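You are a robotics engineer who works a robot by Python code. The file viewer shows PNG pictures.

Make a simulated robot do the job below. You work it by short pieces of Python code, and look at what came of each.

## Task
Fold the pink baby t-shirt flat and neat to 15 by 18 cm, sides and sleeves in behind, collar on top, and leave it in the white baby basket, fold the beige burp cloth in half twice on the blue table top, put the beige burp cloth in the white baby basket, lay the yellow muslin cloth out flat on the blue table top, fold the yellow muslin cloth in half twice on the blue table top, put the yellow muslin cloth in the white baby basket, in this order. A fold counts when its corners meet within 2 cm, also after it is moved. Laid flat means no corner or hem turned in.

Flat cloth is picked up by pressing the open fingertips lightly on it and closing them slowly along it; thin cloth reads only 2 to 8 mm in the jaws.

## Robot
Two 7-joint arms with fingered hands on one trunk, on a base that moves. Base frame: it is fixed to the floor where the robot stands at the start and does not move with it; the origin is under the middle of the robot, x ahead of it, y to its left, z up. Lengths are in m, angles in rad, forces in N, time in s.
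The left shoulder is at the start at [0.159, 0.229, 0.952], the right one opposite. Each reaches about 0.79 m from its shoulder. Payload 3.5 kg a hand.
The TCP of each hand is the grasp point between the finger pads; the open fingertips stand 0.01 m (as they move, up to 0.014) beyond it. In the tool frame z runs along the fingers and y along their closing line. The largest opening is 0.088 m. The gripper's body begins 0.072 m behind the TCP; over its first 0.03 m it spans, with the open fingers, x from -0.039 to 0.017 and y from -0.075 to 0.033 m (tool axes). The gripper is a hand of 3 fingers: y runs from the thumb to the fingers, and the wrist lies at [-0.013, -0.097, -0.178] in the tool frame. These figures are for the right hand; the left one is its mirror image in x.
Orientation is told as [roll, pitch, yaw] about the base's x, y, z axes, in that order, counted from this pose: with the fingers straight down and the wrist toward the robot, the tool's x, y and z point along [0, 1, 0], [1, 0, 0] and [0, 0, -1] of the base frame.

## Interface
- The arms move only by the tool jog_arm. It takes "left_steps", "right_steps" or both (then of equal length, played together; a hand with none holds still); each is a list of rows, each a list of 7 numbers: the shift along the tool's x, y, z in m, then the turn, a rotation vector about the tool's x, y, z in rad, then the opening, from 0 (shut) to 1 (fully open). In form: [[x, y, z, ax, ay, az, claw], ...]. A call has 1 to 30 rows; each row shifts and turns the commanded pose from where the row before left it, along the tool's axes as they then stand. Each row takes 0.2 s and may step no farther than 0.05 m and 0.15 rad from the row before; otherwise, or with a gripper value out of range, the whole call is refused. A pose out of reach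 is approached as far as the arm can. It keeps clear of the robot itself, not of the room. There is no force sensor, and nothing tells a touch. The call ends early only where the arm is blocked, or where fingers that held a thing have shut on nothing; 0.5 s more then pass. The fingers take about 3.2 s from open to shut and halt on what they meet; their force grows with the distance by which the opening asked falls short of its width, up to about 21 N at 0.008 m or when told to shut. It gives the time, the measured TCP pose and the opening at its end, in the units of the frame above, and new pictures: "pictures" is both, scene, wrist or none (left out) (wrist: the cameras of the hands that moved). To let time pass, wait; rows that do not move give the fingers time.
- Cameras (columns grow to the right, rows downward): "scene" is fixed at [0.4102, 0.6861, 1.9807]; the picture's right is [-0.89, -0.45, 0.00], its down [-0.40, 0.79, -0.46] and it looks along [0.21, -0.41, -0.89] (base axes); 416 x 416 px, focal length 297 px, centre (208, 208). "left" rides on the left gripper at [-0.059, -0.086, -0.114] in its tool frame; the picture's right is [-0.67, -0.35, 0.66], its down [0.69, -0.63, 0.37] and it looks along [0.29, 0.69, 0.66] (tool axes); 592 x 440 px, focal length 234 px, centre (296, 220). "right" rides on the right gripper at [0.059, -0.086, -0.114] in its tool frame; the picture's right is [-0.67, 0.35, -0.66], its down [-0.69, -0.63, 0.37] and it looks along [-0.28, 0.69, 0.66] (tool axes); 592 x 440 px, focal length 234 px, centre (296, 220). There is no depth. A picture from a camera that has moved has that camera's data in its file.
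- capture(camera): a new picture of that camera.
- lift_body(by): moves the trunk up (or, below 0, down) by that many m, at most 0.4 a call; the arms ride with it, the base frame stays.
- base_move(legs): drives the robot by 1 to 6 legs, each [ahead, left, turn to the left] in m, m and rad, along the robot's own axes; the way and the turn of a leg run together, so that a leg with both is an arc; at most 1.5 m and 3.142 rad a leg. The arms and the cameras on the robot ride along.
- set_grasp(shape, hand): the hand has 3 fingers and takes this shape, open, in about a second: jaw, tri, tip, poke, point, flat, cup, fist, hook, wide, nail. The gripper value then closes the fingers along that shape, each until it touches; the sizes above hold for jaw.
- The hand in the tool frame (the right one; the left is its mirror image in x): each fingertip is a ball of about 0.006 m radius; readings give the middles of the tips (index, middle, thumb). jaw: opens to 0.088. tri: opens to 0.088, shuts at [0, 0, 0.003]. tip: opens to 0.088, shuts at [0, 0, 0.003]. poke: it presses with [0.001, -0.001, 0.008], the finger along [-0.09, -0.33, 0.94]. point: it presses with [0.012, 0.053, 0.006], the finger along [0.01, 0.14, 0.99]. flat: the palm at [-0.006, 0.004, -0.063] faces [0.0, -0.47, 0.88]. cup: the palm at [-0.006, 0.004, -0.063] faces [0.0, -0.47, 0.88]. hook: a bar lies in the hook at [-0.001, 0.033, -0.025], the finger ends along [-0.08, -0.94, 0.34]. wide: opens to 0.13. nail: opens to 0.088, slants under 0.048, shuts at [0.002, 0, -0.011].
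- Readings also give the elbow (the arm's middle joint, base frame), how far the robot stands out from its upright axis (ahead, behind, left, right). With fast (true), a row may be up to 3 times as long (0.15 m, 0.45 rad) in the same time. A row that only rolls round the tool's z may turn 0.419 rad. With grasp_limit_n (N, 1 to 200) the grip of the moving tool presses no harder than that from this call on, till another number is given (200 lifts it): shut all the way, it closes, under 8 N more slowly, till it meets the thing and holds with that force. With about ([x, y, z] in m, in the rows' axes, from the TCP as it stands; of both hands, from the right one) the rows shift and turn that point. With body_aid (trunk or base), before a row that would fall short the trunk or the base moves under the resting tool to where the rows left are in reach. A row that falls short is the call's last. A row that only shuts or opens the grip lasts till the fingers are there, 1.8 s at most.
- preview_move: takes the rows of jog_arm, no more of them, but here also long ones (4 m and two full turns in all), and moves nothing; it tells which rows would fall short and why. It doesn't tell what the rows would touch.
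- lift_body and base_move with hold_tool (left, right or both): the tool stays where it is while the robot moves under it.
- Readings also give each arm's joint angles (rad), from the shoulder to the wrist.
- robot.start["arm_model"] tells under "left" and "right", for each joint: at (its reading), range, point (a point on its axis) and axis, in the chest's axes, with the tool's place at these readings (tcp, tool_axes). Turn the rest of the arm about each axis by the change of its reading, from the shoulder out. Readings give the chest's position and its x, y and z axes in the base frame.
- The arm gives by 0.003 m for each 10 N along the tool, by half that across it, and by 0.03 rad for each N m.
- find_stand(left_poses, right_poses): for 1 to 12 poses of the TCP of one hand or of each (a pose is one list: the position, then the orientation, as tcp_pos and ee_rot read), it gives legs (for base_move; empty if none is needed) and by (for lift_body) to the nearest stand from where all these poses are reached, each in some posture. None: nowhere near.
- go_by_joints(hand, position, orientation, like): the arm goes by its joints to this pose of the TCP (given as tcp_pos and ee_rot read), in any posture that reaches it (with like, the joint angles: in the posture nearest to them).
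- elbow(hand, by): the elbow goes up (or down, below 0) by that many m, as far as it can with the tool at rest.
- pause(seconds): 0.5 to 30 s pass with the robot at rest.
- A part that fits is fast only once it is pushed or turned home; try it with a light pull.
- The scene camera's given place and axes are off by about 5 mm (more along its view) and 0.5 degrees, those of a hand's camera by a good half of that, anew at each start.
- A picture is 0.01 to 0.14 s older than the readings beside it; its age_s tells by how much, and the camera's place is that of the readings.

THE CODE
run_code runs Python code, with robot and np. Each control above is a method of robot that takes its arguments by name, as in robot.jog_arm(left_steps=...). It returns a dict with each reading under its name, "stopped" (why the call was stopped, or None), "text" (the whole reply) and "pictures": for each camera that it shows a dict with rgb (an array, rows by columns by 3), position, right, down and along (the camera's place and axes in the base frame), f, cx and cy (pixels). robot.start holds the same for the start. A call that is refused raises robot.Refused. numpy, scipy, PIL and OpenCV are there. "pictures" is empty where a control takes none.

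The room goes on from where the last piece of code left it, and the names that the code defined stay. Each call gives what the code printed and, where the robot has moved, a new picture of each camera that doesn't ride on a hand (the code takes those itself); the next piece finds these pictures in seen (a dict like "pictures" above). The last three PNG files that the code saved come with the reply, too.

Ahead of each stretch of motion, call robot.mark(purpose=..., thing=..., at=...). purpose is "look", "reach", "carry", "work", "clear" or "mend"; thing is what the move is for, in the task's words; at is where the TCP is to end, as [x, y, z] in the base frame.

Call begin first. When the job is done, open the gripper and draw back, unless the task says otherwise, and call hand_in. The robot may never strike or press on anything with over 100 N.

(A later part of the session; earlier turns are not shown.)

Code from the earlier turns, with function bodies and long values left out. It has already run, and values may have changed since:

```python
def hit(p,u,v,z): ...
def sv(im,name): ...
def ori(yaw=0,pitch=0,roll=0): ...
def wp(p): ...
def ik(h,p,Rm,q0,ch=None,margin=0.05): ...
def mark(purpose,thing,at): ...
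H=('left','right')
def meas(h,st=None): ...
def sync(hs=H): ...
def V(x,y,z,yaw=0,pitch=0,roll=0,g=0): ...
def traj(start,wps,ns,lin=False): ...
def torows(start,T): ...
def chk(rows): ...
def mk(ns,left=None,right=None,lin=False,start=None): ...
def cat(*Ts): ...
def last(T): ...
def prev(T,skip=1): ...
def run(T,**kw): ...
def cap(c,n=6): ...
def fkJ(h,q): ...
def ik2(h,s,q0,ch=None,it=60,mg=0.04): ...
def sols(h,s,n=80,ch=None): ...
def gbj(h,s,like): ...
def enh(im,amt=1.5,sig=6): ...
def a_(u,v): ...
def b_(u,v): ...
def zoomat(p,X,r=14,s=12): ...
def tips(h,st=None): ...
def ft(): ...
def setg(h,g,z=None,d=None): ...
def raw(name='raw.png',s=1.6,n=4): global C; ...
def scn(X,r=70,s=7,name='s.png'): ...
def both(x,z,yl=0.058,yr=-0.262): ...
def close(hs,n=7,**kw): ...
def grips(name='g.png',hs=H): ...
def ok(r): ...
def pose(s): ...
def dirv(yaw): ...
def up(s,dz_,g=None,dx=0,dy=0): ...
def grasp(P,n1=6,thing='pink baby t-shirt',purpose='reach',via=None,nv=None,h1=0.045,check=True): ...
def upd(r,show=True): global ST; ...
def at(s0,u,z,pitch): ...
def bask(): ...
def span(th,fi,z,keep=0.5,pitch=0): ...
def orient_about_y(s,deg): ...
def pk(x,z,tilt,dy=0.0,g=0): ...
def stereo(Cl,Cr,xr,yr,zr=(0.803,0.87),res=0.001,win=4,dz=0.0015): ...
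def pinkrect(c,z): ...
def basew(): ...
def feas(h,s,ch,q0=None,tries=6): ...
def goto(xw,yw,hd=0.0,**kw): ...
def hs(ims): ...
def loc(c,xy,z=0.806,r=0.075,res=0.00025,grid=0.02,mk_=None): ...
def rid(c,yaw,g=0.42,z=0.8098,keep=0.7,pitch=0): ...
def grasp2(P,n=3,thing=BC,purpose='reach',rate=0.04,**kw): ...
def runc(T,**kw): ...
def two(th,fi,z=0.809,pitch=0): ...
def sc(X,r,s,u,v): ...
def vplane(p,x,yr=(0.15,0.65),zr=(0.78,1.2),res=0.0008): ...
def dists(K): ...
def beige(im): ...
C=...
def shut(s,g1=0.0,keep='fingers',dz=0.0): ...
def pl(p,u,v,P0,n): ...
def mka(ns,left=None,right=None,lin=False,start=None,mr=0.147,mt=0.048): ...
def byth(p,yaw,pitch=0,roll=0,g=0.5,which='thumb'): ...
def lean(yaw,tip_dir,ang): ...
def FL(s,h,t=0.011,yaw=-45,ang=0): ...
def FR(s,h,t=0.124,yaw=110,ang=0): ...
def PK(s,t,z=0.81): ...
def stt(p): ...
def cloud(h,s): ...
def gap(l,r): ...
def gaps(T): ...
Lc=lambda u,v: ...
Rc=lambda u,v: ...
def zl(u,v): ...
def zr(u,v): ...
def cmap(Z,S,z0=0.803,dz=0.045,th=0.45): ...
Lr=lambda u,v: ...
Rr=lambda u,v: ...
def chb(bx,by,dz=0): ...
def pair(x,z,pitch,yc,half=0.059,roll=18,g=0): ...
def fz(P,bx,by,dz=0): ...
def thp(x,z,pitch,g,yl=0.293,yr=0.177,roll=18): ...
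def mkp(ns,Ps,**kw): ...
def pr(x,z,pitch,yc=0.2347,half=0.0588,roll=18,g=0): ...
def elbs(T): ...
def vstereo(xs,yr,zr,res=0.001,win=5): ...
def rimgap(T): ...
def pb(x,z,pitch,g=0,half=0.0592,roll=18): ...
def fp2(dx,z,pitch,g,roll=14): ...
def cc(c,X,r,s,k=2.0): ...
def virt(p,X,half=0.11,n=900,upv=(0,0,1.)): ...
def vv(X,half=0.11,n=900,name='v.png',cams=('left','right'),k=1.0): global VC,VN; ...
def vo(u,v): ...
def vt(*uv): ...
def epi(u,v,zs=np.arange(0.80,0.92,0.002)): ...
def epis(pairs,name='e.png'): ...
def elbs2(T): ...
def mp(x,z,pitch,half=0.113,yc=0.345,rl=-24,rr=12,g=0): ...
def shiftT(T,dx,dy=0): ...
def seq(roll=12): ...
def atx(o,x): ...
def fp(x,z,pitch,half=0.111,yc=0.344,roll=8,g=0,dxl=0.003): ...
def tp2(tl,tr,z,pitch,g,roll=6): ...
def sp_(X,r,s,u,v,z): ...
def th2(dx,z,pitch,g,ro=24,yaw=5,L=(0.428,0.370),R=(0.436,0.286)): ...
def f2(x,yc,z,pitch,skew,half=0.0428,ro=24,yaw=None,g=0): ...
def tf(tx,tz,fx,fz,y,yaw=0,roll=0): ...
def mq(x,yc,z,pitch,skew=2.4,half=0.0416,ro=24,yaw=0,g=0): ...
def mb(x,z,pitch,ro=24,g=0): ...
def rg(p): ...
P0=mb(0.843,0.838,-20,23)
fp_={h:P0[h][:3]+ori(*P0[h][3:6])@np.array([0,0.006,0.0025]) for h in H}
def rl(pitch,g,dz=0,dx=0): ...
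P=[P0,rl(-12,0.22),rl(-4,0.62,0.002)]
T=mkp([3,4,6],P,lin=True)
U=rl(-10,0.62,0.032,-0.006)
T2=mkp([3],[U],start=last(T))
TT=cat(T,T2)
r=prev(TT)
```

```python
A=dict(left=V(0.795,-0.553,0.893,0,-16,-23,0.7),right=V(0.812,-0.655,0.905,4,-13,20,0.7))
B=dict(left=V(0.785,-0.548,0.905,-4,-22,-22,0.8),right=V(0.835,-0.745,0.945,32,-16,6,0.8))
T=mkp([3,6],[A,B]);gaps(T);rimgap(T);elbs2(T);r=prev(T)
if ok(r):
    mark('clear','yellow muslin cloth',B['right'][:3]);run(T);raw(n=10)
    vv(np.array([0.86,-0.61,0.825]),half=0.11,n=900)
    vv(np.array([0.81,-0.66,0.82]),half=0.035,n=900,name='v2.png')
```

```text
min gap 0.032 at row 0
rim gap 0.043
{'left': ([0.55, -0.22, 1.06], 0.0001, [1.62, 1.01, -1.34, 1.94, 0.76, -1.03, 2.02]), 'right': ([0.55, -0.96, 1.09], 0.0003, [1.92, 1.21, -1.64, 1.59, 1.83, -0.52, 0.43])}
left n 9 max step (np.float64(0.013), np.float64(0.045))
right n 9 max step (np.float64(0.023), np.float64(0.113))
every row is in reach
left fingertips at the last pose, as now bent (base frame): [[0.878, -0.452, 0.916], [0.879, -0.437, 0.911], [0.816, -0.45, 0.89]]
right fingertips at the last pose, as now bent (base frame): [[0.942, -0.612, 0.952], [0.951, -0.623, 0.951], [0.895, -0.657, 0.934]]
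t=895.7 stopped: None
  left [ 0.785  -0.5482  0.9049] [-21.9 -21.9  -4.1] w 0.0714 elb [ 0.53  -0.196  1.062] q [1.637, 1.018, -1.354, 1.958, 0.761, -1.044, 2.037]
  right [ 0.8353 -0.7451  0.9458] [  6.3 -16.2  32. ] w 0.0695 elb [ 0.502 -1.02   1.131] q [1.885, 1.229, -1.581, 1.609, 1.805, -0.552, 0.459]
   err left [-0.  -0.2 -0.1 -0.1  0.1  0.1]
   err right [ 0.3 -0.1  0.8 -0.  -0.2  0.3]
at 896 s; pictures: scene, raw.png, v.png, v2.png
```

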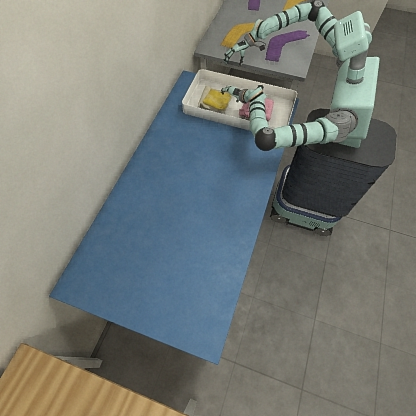

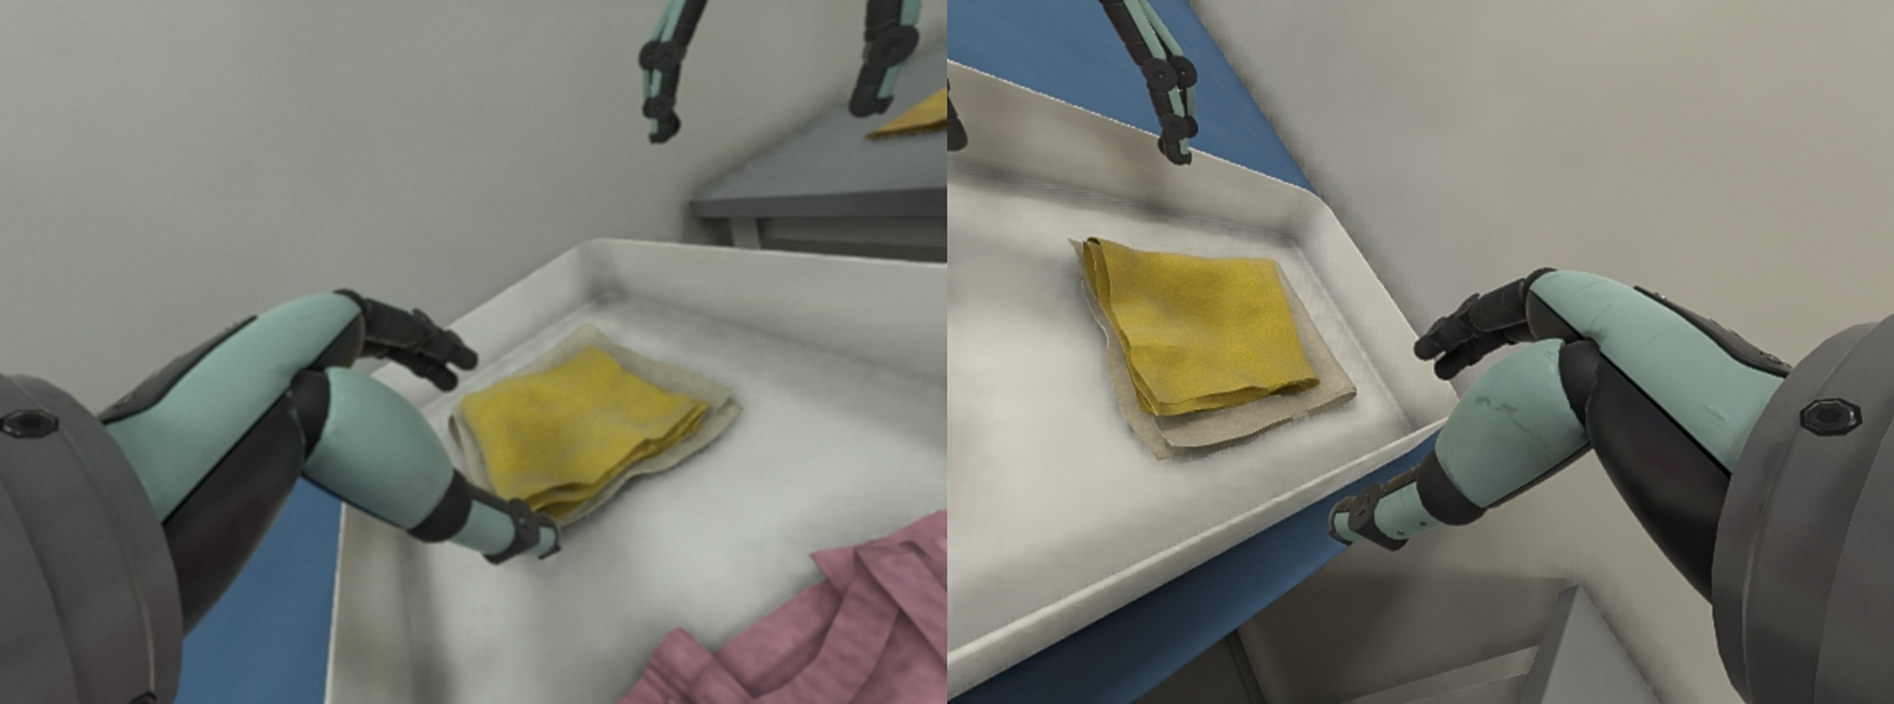

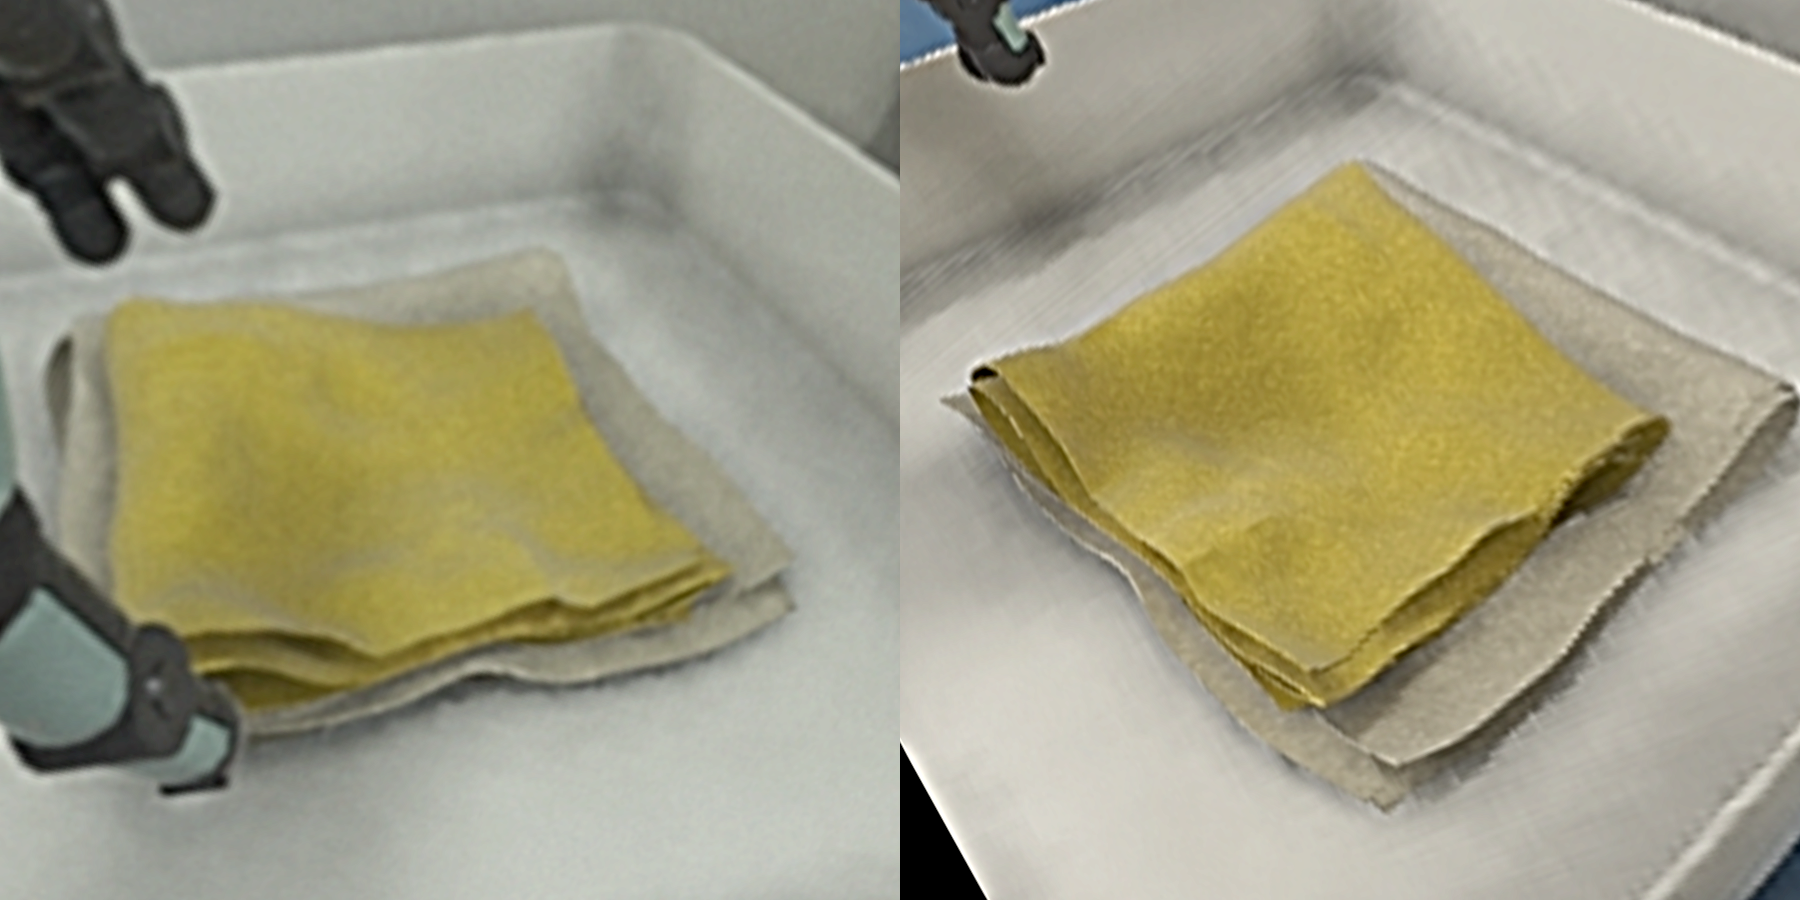

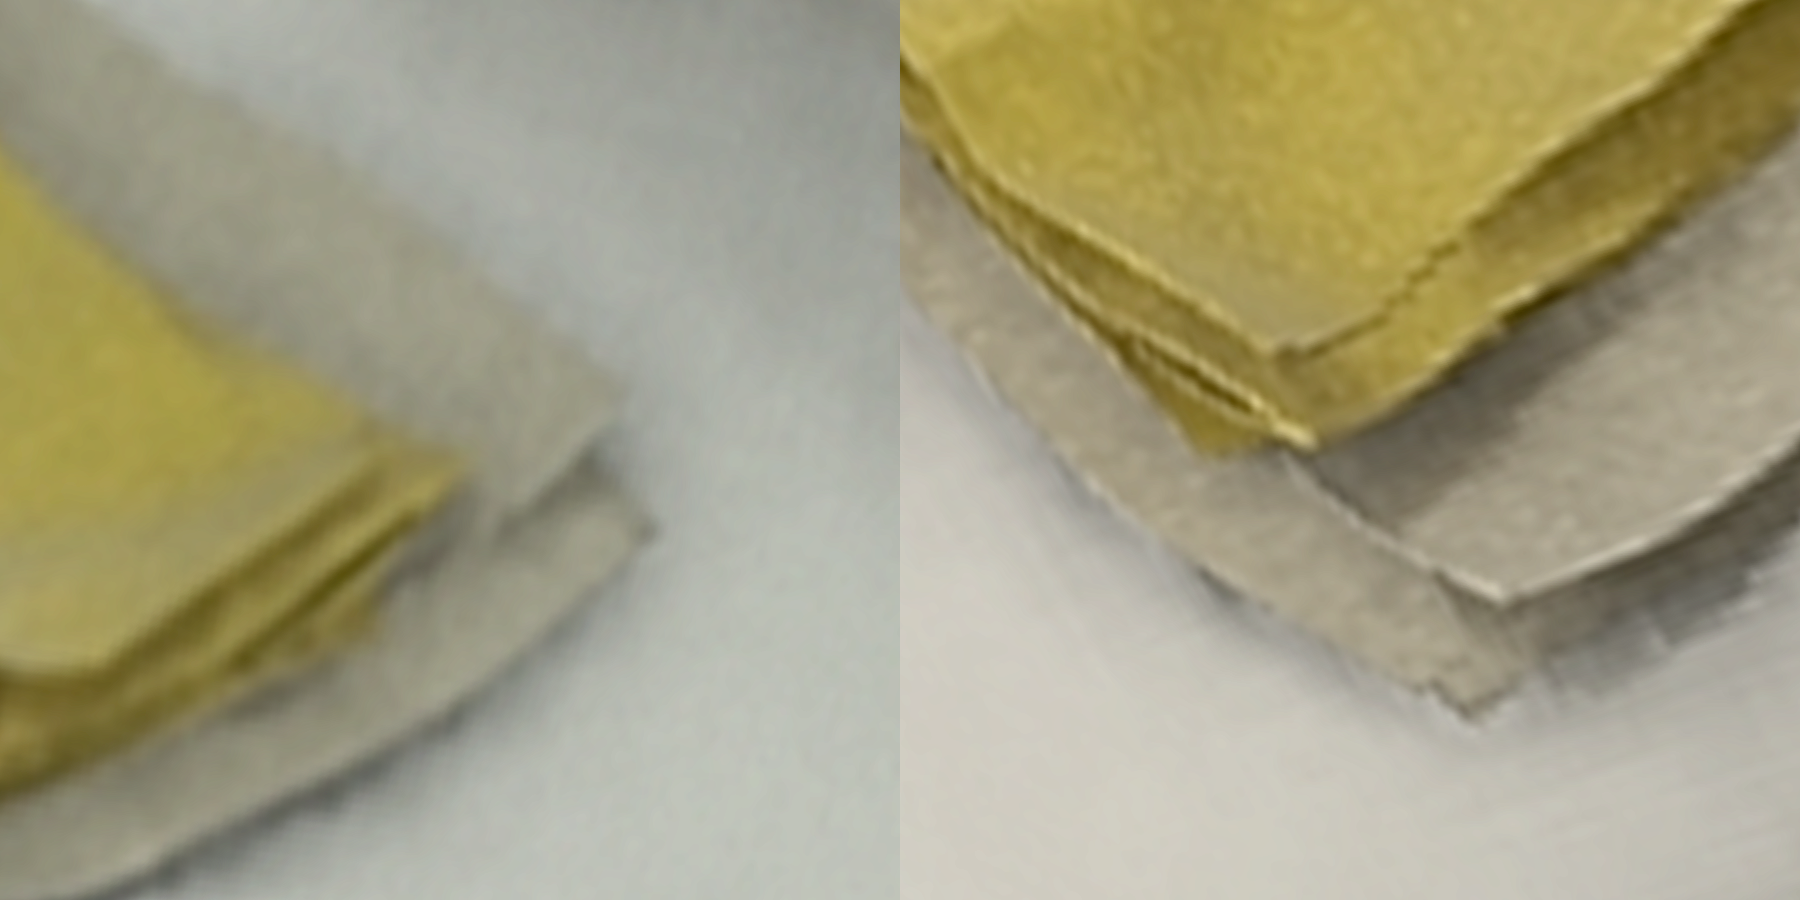

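```python
m4=vt(378,440,1278,353);m3=vt(472,462,1318,445);m1=vt(380,636,1205,458)
print('muslin',[round(float(np.linalg.norm(a-b)),4) for a,b in [(m4,m3),(m4,m1),(m3,m1)]])
b4=vt(630,402,1503,600);b1=vt(655,530,1472,718);print('burp',np.linalg.norm(b4-b1))
vv(np.array([0.915,-0.652,0.825]),half=0.035,n=900,name='v2.png')
```

```text
[ 0.8091 -0.6526  0.8258] [0.0002, 0.0002]
[ 0.8069 -0.6593  0.822 ] [0.0006, 0.0006]
[ 0.8041 -0.6488  0.8114] [0.0005, 0.0005]
muslin [0.0081, 0.0157, 0.0152]
[ 0.81  -0.677  0.817] [0.0008, 0.0008]
[ 0.8066 -0.6779  0.8045] [0.0004, 0.0004]
burp 0.013006272301068612
at 896 s; pictures: v2.png
```

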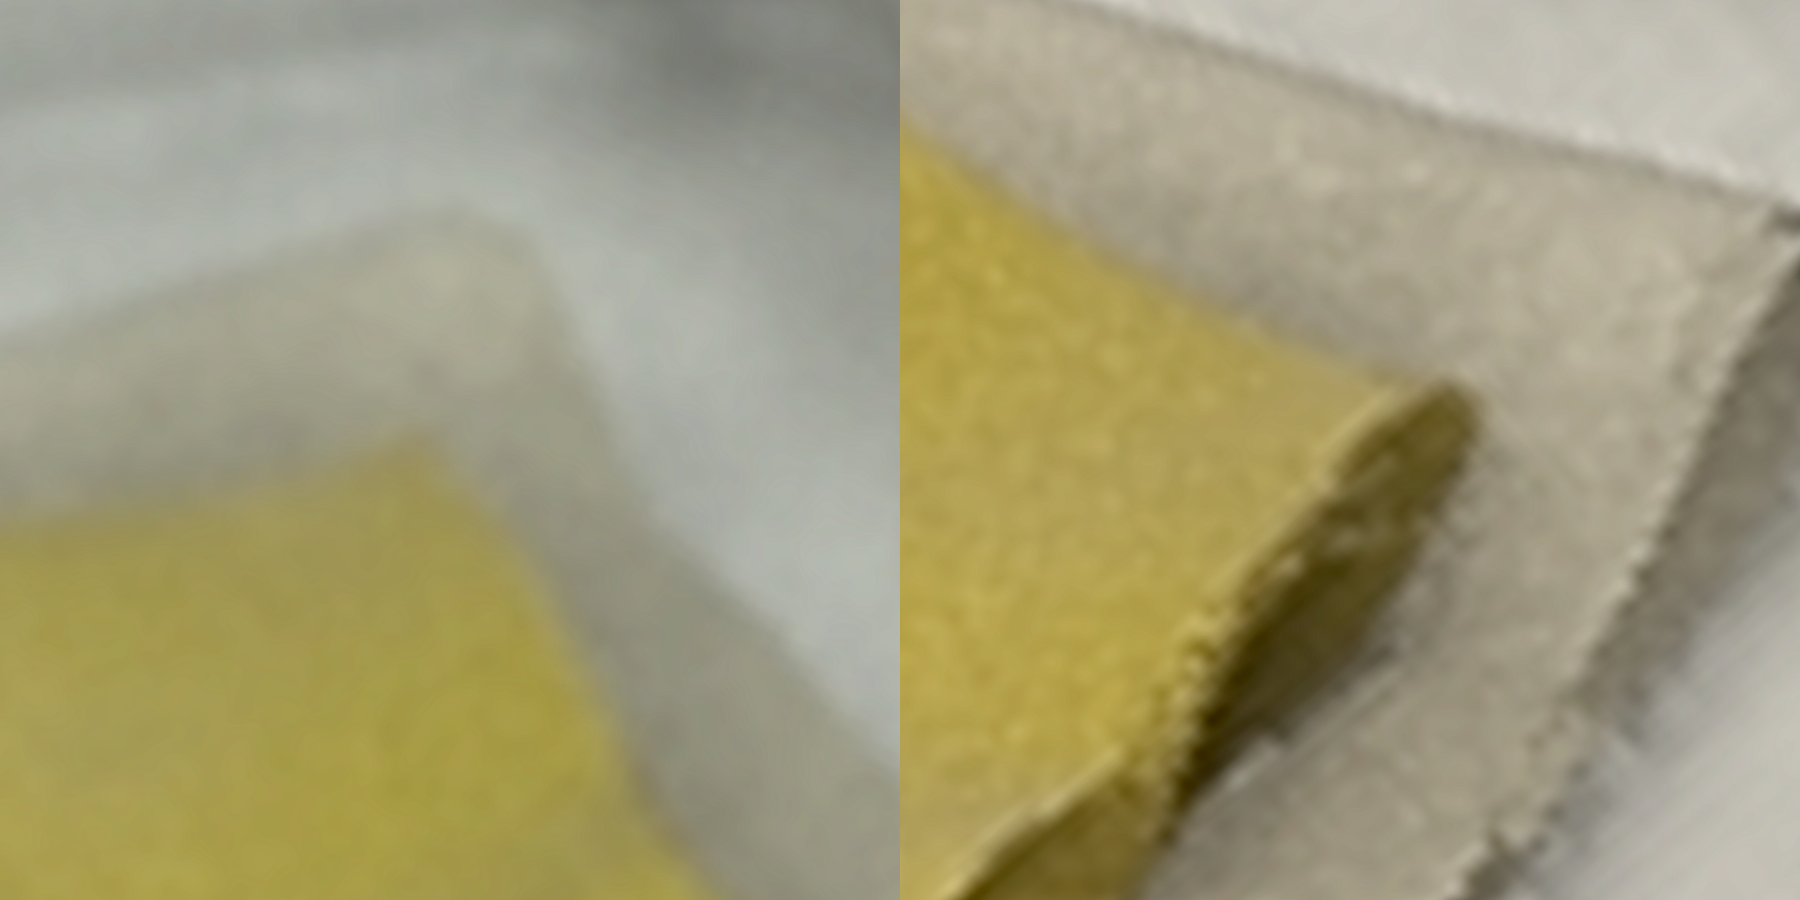

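```python
t=vt(425,432,1435,385)
for z in (0.812,0.817,0.822,0.827): print(z,hit(*vo(1480,415),z).round(4),hit(*vo(1395,585),z).round(4))
print(C['right']['position'],C['left']['position'])
C['right']=cap('right',24)
p=virt(C['right'],np.array([0.905,-0.655,0.822]),0.045,1100)
im=255*(p['rgb']/255.)**0.55;sv(enh(im.astype(np.uint8),1.2,10),'v3.png')
```

```text
[ 0.9262 -0.6534  0.8217] [0.0015, 0.0015]
0.812 [ 0.9365 -0.6522  0.812 ] [ 0.9153 -0.656   0.812 ]
0.817 [ 0.9315 -0.6548  0.817 ] [ 0.9108 -0.6584  0.817 ]
0.822 [ 0.9266 -0.6573  0.822 ] [ 0.9063 -0.6609  0.822 ]
0.827 [ 0.9216 -0.6599  0.827 ] [ 0.9019 -0.6634  0.827 ]
[ 0.7132 -0.7671  1.0377] [ 0.6572 -0.5519  0.9917]
at 896 s; pictures: v3.png
```

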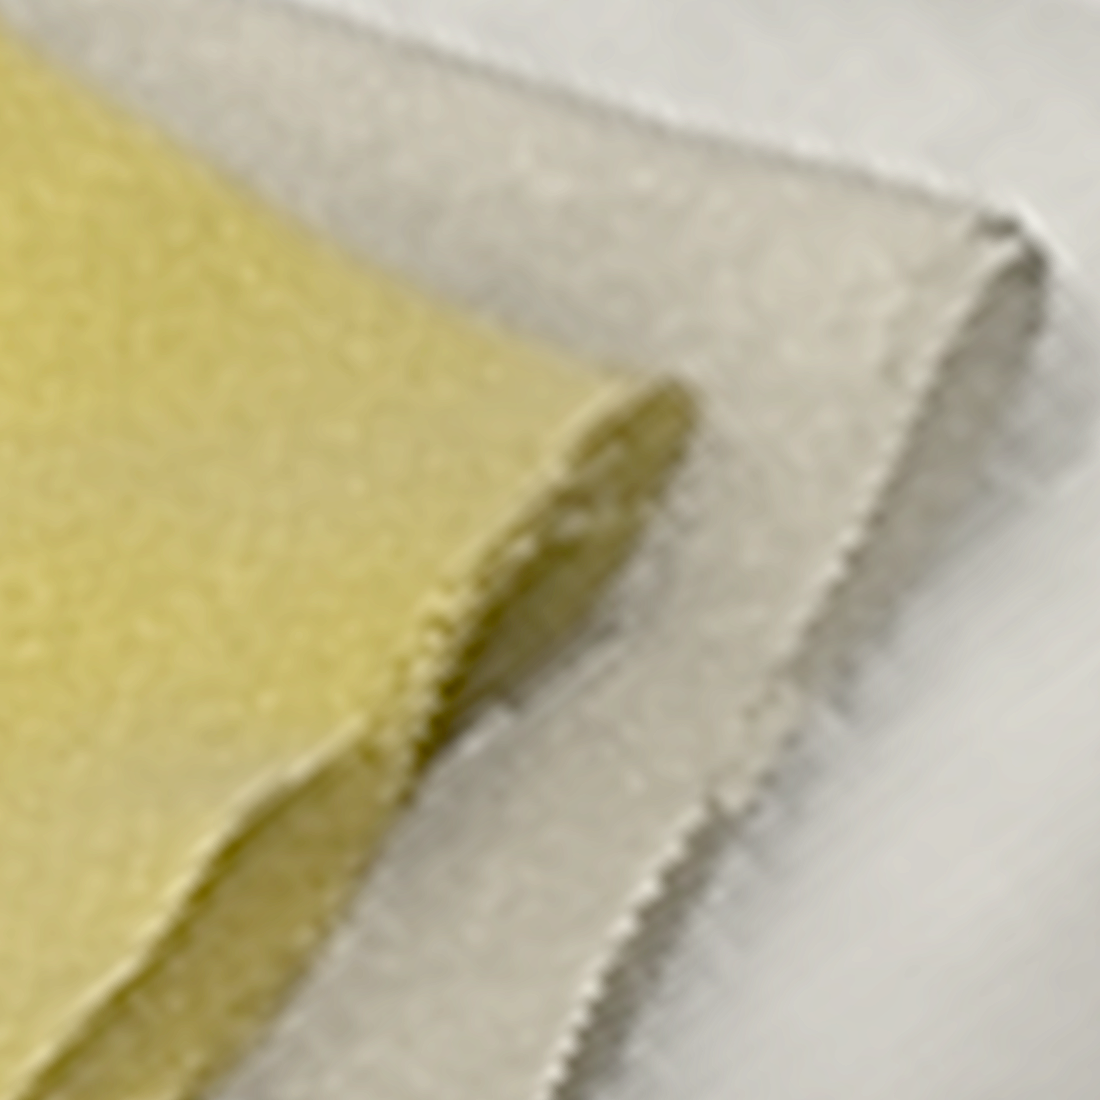

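```python
a=loc('left',(0.875,-0.6),z=0.822,r=0.11,res=0.00025,grid=0.02)
b=loc('right',(0.875,-0.6),z=0.822,r=0.11,res=0.00025,grid=0.02)
sv(hs([a,b]),'l.png')
for yaw,pit,x,y,z in [(45,-28,0.93,-0.73,0.935),(55,-28,0.91,-0.73,0.935)]:
    s=V(x,y,z,yaw,pit,0,0.8);print(s[:3]+ori(yaw,pit,0)@np.array([0.059,-0.086,-0.114]))
    T=mka([7],right=[s]);rimgap(T);elbs2(T)
```

```text
[ 0.7967 -0.7798  0.9953]
rim gap 0.035
{'right': ([0.55, -0.96, 1.04], 0.0003, [1.59, 0.89, -1.14, 1.02, 2.25, -0.64, -0.48])}
[ 0.7874 -0.8022  0.9953]
rim gap 0.036
{'right': ([0.55, -0.96, 1.03], 0.0001, [1.55, 0.88, -1.04, 0.97, 2.45, -0.85, -0.68])}
at 896 s; pictures: l.png
```

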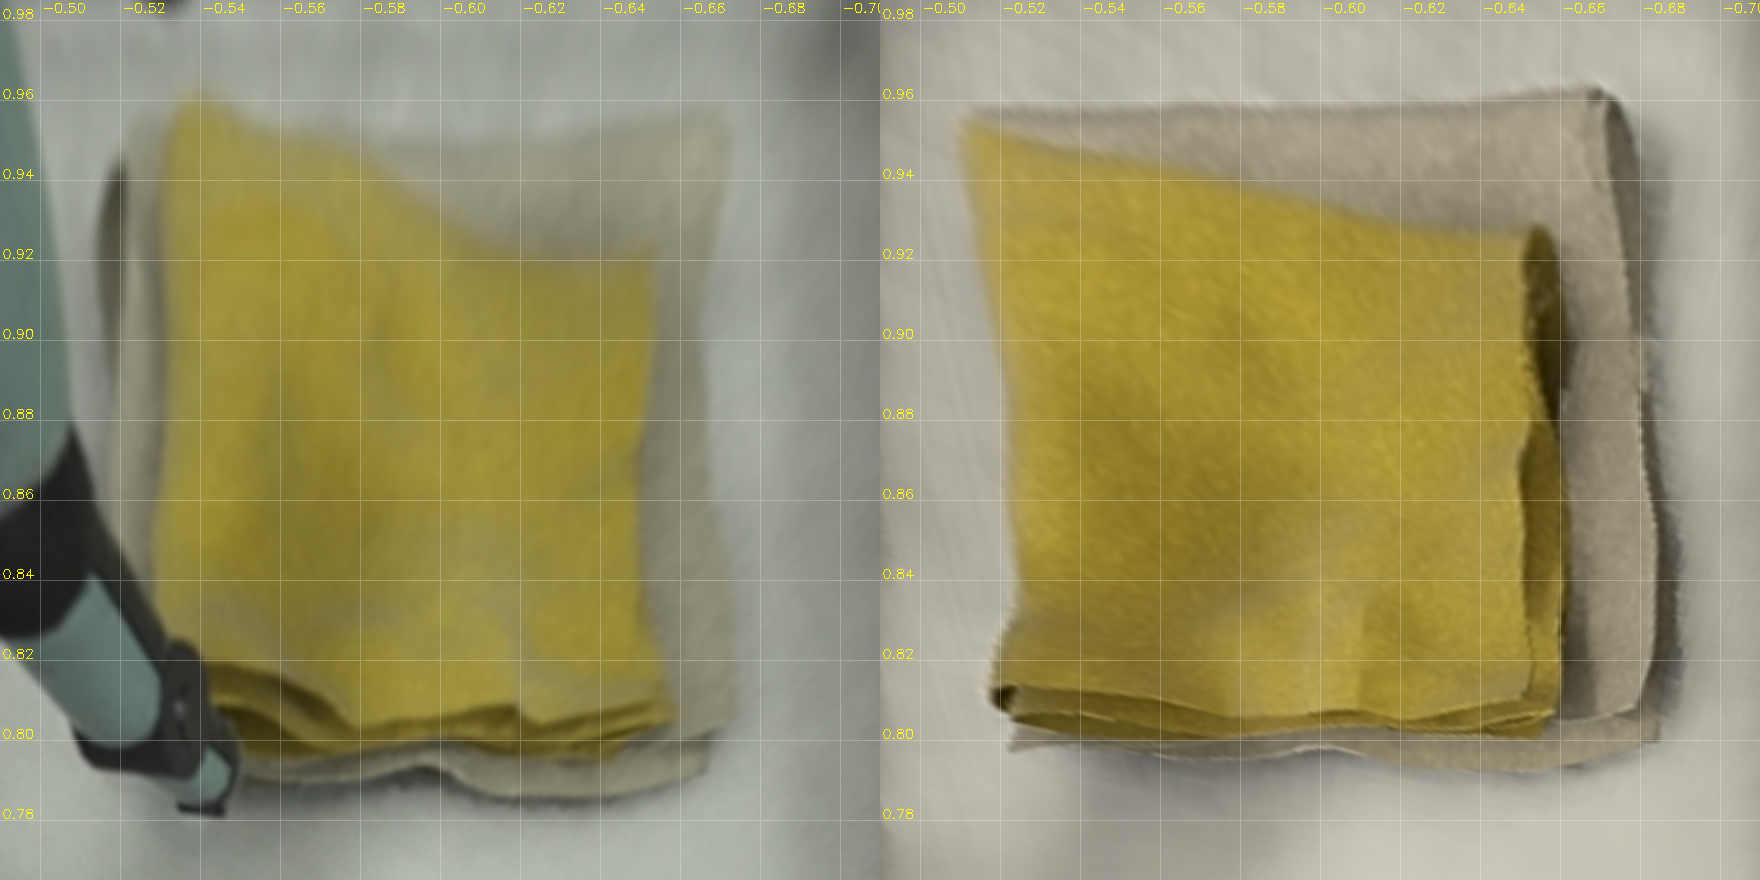

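```python
s=V(0.945,-0.695,0.945,66,-48,0,0.8);print(s[:3]+ori(*s[3:6])@np.array([0.059,-0.086,-0.114]))
Lb=V(0.755,-0.50,0.97,-8,-12,-12,0.9)
T=mka([8],left=[Lb],right=[s]);gaps(T);rimgap(T);elbs2(T);r=prev(T)
if ok(r):
    mark('look','yellow muslin cloth',s[:3]);run(T);raw(n=12)
    p=virt(C['right'],np.array([0.905,-0.655,0.822]),0.055,1100)
    im=255*(p['rgb']/255.)**0.6;sv(enh(im.astype(np.uint8),1.2,10),'v3.png')
```

```text
[ 0.8332 -0.801   0.9574]
min gap 0.156 at row 0
rim gap 0.036
{'left': ([0.53, -0.2, 1.06], 0.0001, [1.91, 1.18, -1.42, 1.99, 1.34, -1.13, 1.71]), 'right': ([0.56, -0.92, 1.0], 0.0163, [1.55, 0.54, -0.65, 0.37, 2.79, -1.26, -1.17])}
left n 8 max step (np.float64(0.016), np.float64(0.045))
right n 8 max step (np.float64(0.022), np.float64(0.144))
right hand would fall short: row 8 (row 8: the arm is stretched; short by 0.005 m and 0.035 rad; the last pose is in reach with the trunk moved by -0.1 m; with body_aid the robot looks for a place from which the rows are in reach)
left fingertips at the last pose, as now bent (base frame): [[0.851, -0.411, 0.976], [0.852, -0.396, 0.974], [0.771, -0.403, 0.959]]
right fingertips at the last pose, as now bent (base frame): [[1.027, -0.543, 0.974], [1.04, -0.547, 0.974], [1.015, -0.599, 0.913]]
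at 896 s; pictures: scene
```

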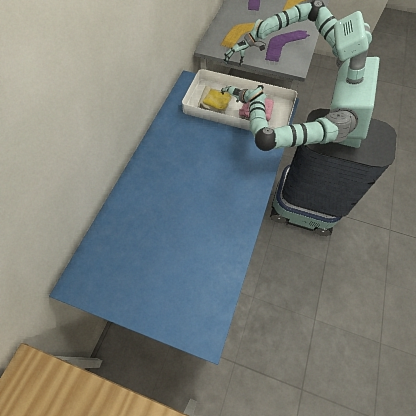

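```python
s=V(0.925,-0.70,0.945,61,-46,0,0.8);print(s[:3]+ori(*s[3:6])@np.array([0.059,-0.086,-0.114]))
T=mka([8],left=[Lb],right=[s]);gaps(T);rimgap(T);elbs2(T);r=prev(T)
if ok(r):
    mark('look','yellow muslin cloth',s[:3]);run(T);raw(n=12)
    p=virt(C['right'],np.array([0.905,-0.655,0.822]),0.055,1100)
    im=255*(p['rgb']/255.)**0.6;sv(enh(im.astype(np.uint8),1.2,10),'v3.png')
```

```text
[ 0.8047 -0.7954  0.9623]
min gap 0.156 at row 0
rim gap 0.035
{'left': ([0.53, -0.2, 1.06], 0.0001, [1.91, 1.18, -1.42, 1.99, 1.34, -1.13, 1.71]), 'right': ([0.56, -0.92, 0.98], 0.0003, [1.43, 0.68, -0.68, 0.75, 2.63, -0.98, -1.06])}
left n 8 max step (np.float64(0.016), np.float64(0.045))
right n 8 max step (np.float64(0.018), np.float64(0.129))
every row is in reach
left fingertips at the last pose, as now bent (base frame): [[0.851, -0.411, 0.976], [0.852, -0.396, 0.974], [0.771, -0.403, 0.959]]
right fingertips at the last pose, as now bent (base frame): [[1.01, -0.551, 0.973], [1.023, -0.556, 0.973], [0.993, -0.607, 0.914]]
t=898.3 stopped: None
  left [ 0.7548 -0.4992  0.9701] [-12.  -11.8  -8. ] w 0.0804 elb [ 0.5   -0.176  1.142] q [1.93, 1.196, -1.424, 2.012, 1.356, -1.136, 1.716]
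  right [ 0.9244 -0.6993  0.9451] [  0.1 -45.9  61. ] w 0.0695 elb [ 0.554 -0.927  0.975] q [1.388, 0.675, -0.574, 0.817, 2.506, -0.99, -0.988]
   err left [-0.2  0.8  0.1 -0.   0.2  0. ]
   err right [-0.6  0.7  0.1  0.   0.1  0.1]
at 898 s; pictures: scene, raw.png, v3.png
```

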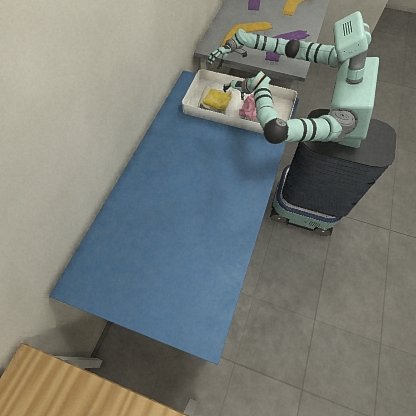

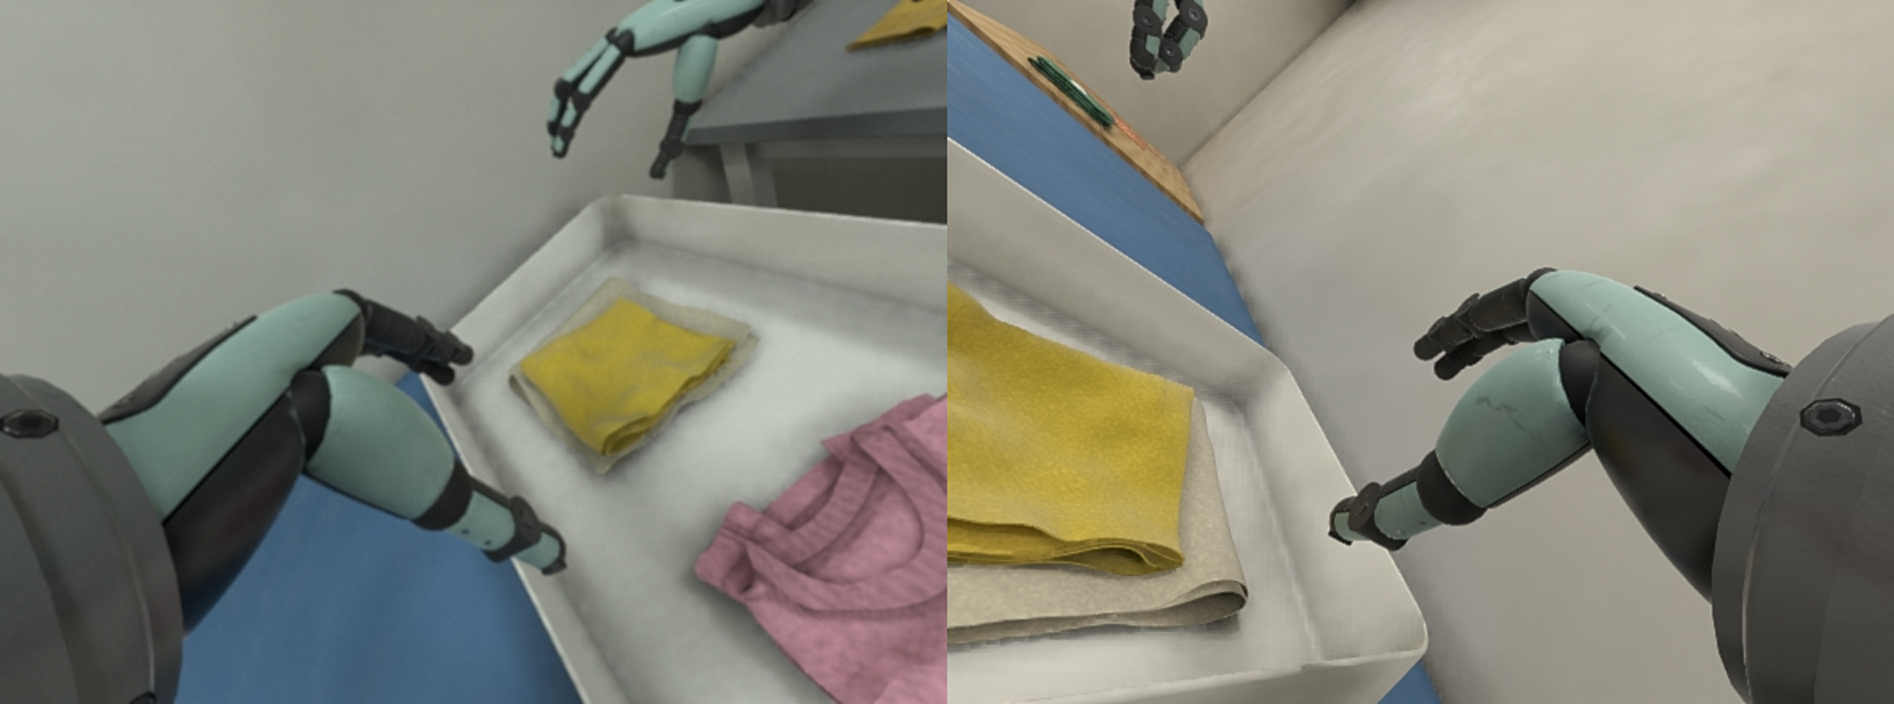

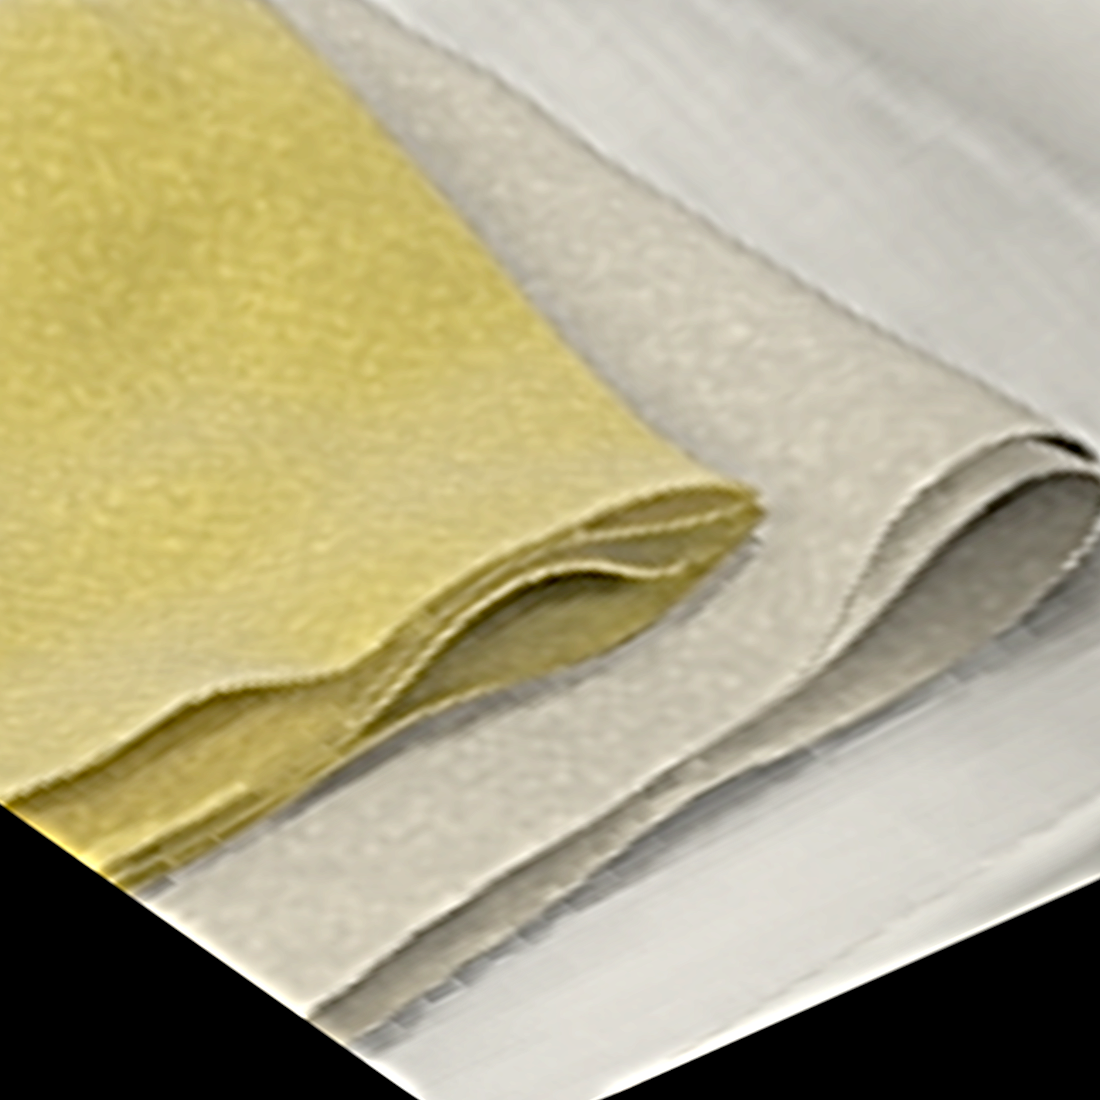

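```python
Rz=V(0.765,-0.72,1.0,10,-14,12,1.0);Lz=V(0.75,-0.485,1.0,-8,-13,-12,1.0)
T=mka([9],left=[Lz],right=[Rz]);gaps(T);rimgap(T);elbs2(T);r=prev(T)
if ok(r):
    mark('clear','yellow muslin cloth',Rz[:3]);run(T)
    b=basew();mark('clear','yellow muslin cloth',Rz[:3]-[0.27,0,0])
    goto(b[0]-0.27,b[1]);raw(n=10)
    a=loc('left',(0.76,-0.6),z=0.82,r=0.27,res=0.0006,grid=0.05)
    b=loc('right',(0.76,-0.6),z=0.82,r=0.27,res=0.0006,grid=0.05)
    sv(hs([a,b]),'l.png');scn([0.75,-0.6,0.83],r=70,s=7)
```

```text
min gap 0.167 at row 9
rim gap 0.037
{'left': ([0.5, -0.18, 1.14], 0.0001, [1.97, 1.25, -1.4, 2.01, 1.43, -1.13, 1.65]), 'right': ([0.55, -0.93, 0.97], 0.0003, [1.96, 1.31, -1.43, 1.98, 1.42, -1.03, 1.52])}
left n 10 max step (np.float64(0.005), np.float64(0.003))
right n 10 max step (np.float64(0.025), np.float64(0.146))
every row is in reach
left fingertips at the last pose, as now bent (base frame): [[0.849, -0.395, 1.008], [0.849, -0.382, 1.006], [0.759, -0.389, 0.987]]
right fingertips at the last pose, as now bent (base frame): [[0.884, -0.603, 1.009], [0.889, -0.616, 1.006], [0.81, -0.632, 0.989]]
t=901.5 stopped: None
  left [ 0.7498 -0.4843  0.9996] [-12.1 -12.7  -8. ] w 0.0825 elb [ 0.485 -0.164  1.154] q [1.965, 1.262, -1.401, 2.026, 1.431, -1.138, 1.656]
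  right [ 0.765  -0.7194  1.    ] [ 12.  -14.1  10.1] w 0.0827 elb [ 0.481 -1.035  1.15 ] q [1.936, 1.314, -1.401, 1.997, 1.419, -1.044, 1.531]
   err left [-0.2  0.7 -0.4 -0.   0.3 -0.1]
   err right [-0.   0.6  0.   0.1 -0.1 -0. ]
t=903.8 stopped: None
  left [ 0.4774 -0.487   1.0016] [-12.  -13.1  -8.4] w 0.0825 elb [ 0.215 -0.165  1.155] q [1.967, 1.262, -1.401, 2.03, 1.428, -1.14, 1.66]
  right [ 0.4915 -0.7225  1.002 ] [ 12.  -14.3  10. ] w 0.0827 elb [ 0.207 -1.036  1.15 ] q [1.936, 1.318, -1.4, 1.997, 1.419, -1.044, 1.529]
base [-0.1041 -0.596   0.0547]
at 904 s; pictures: scene, raw.png, l.png, s.png
```

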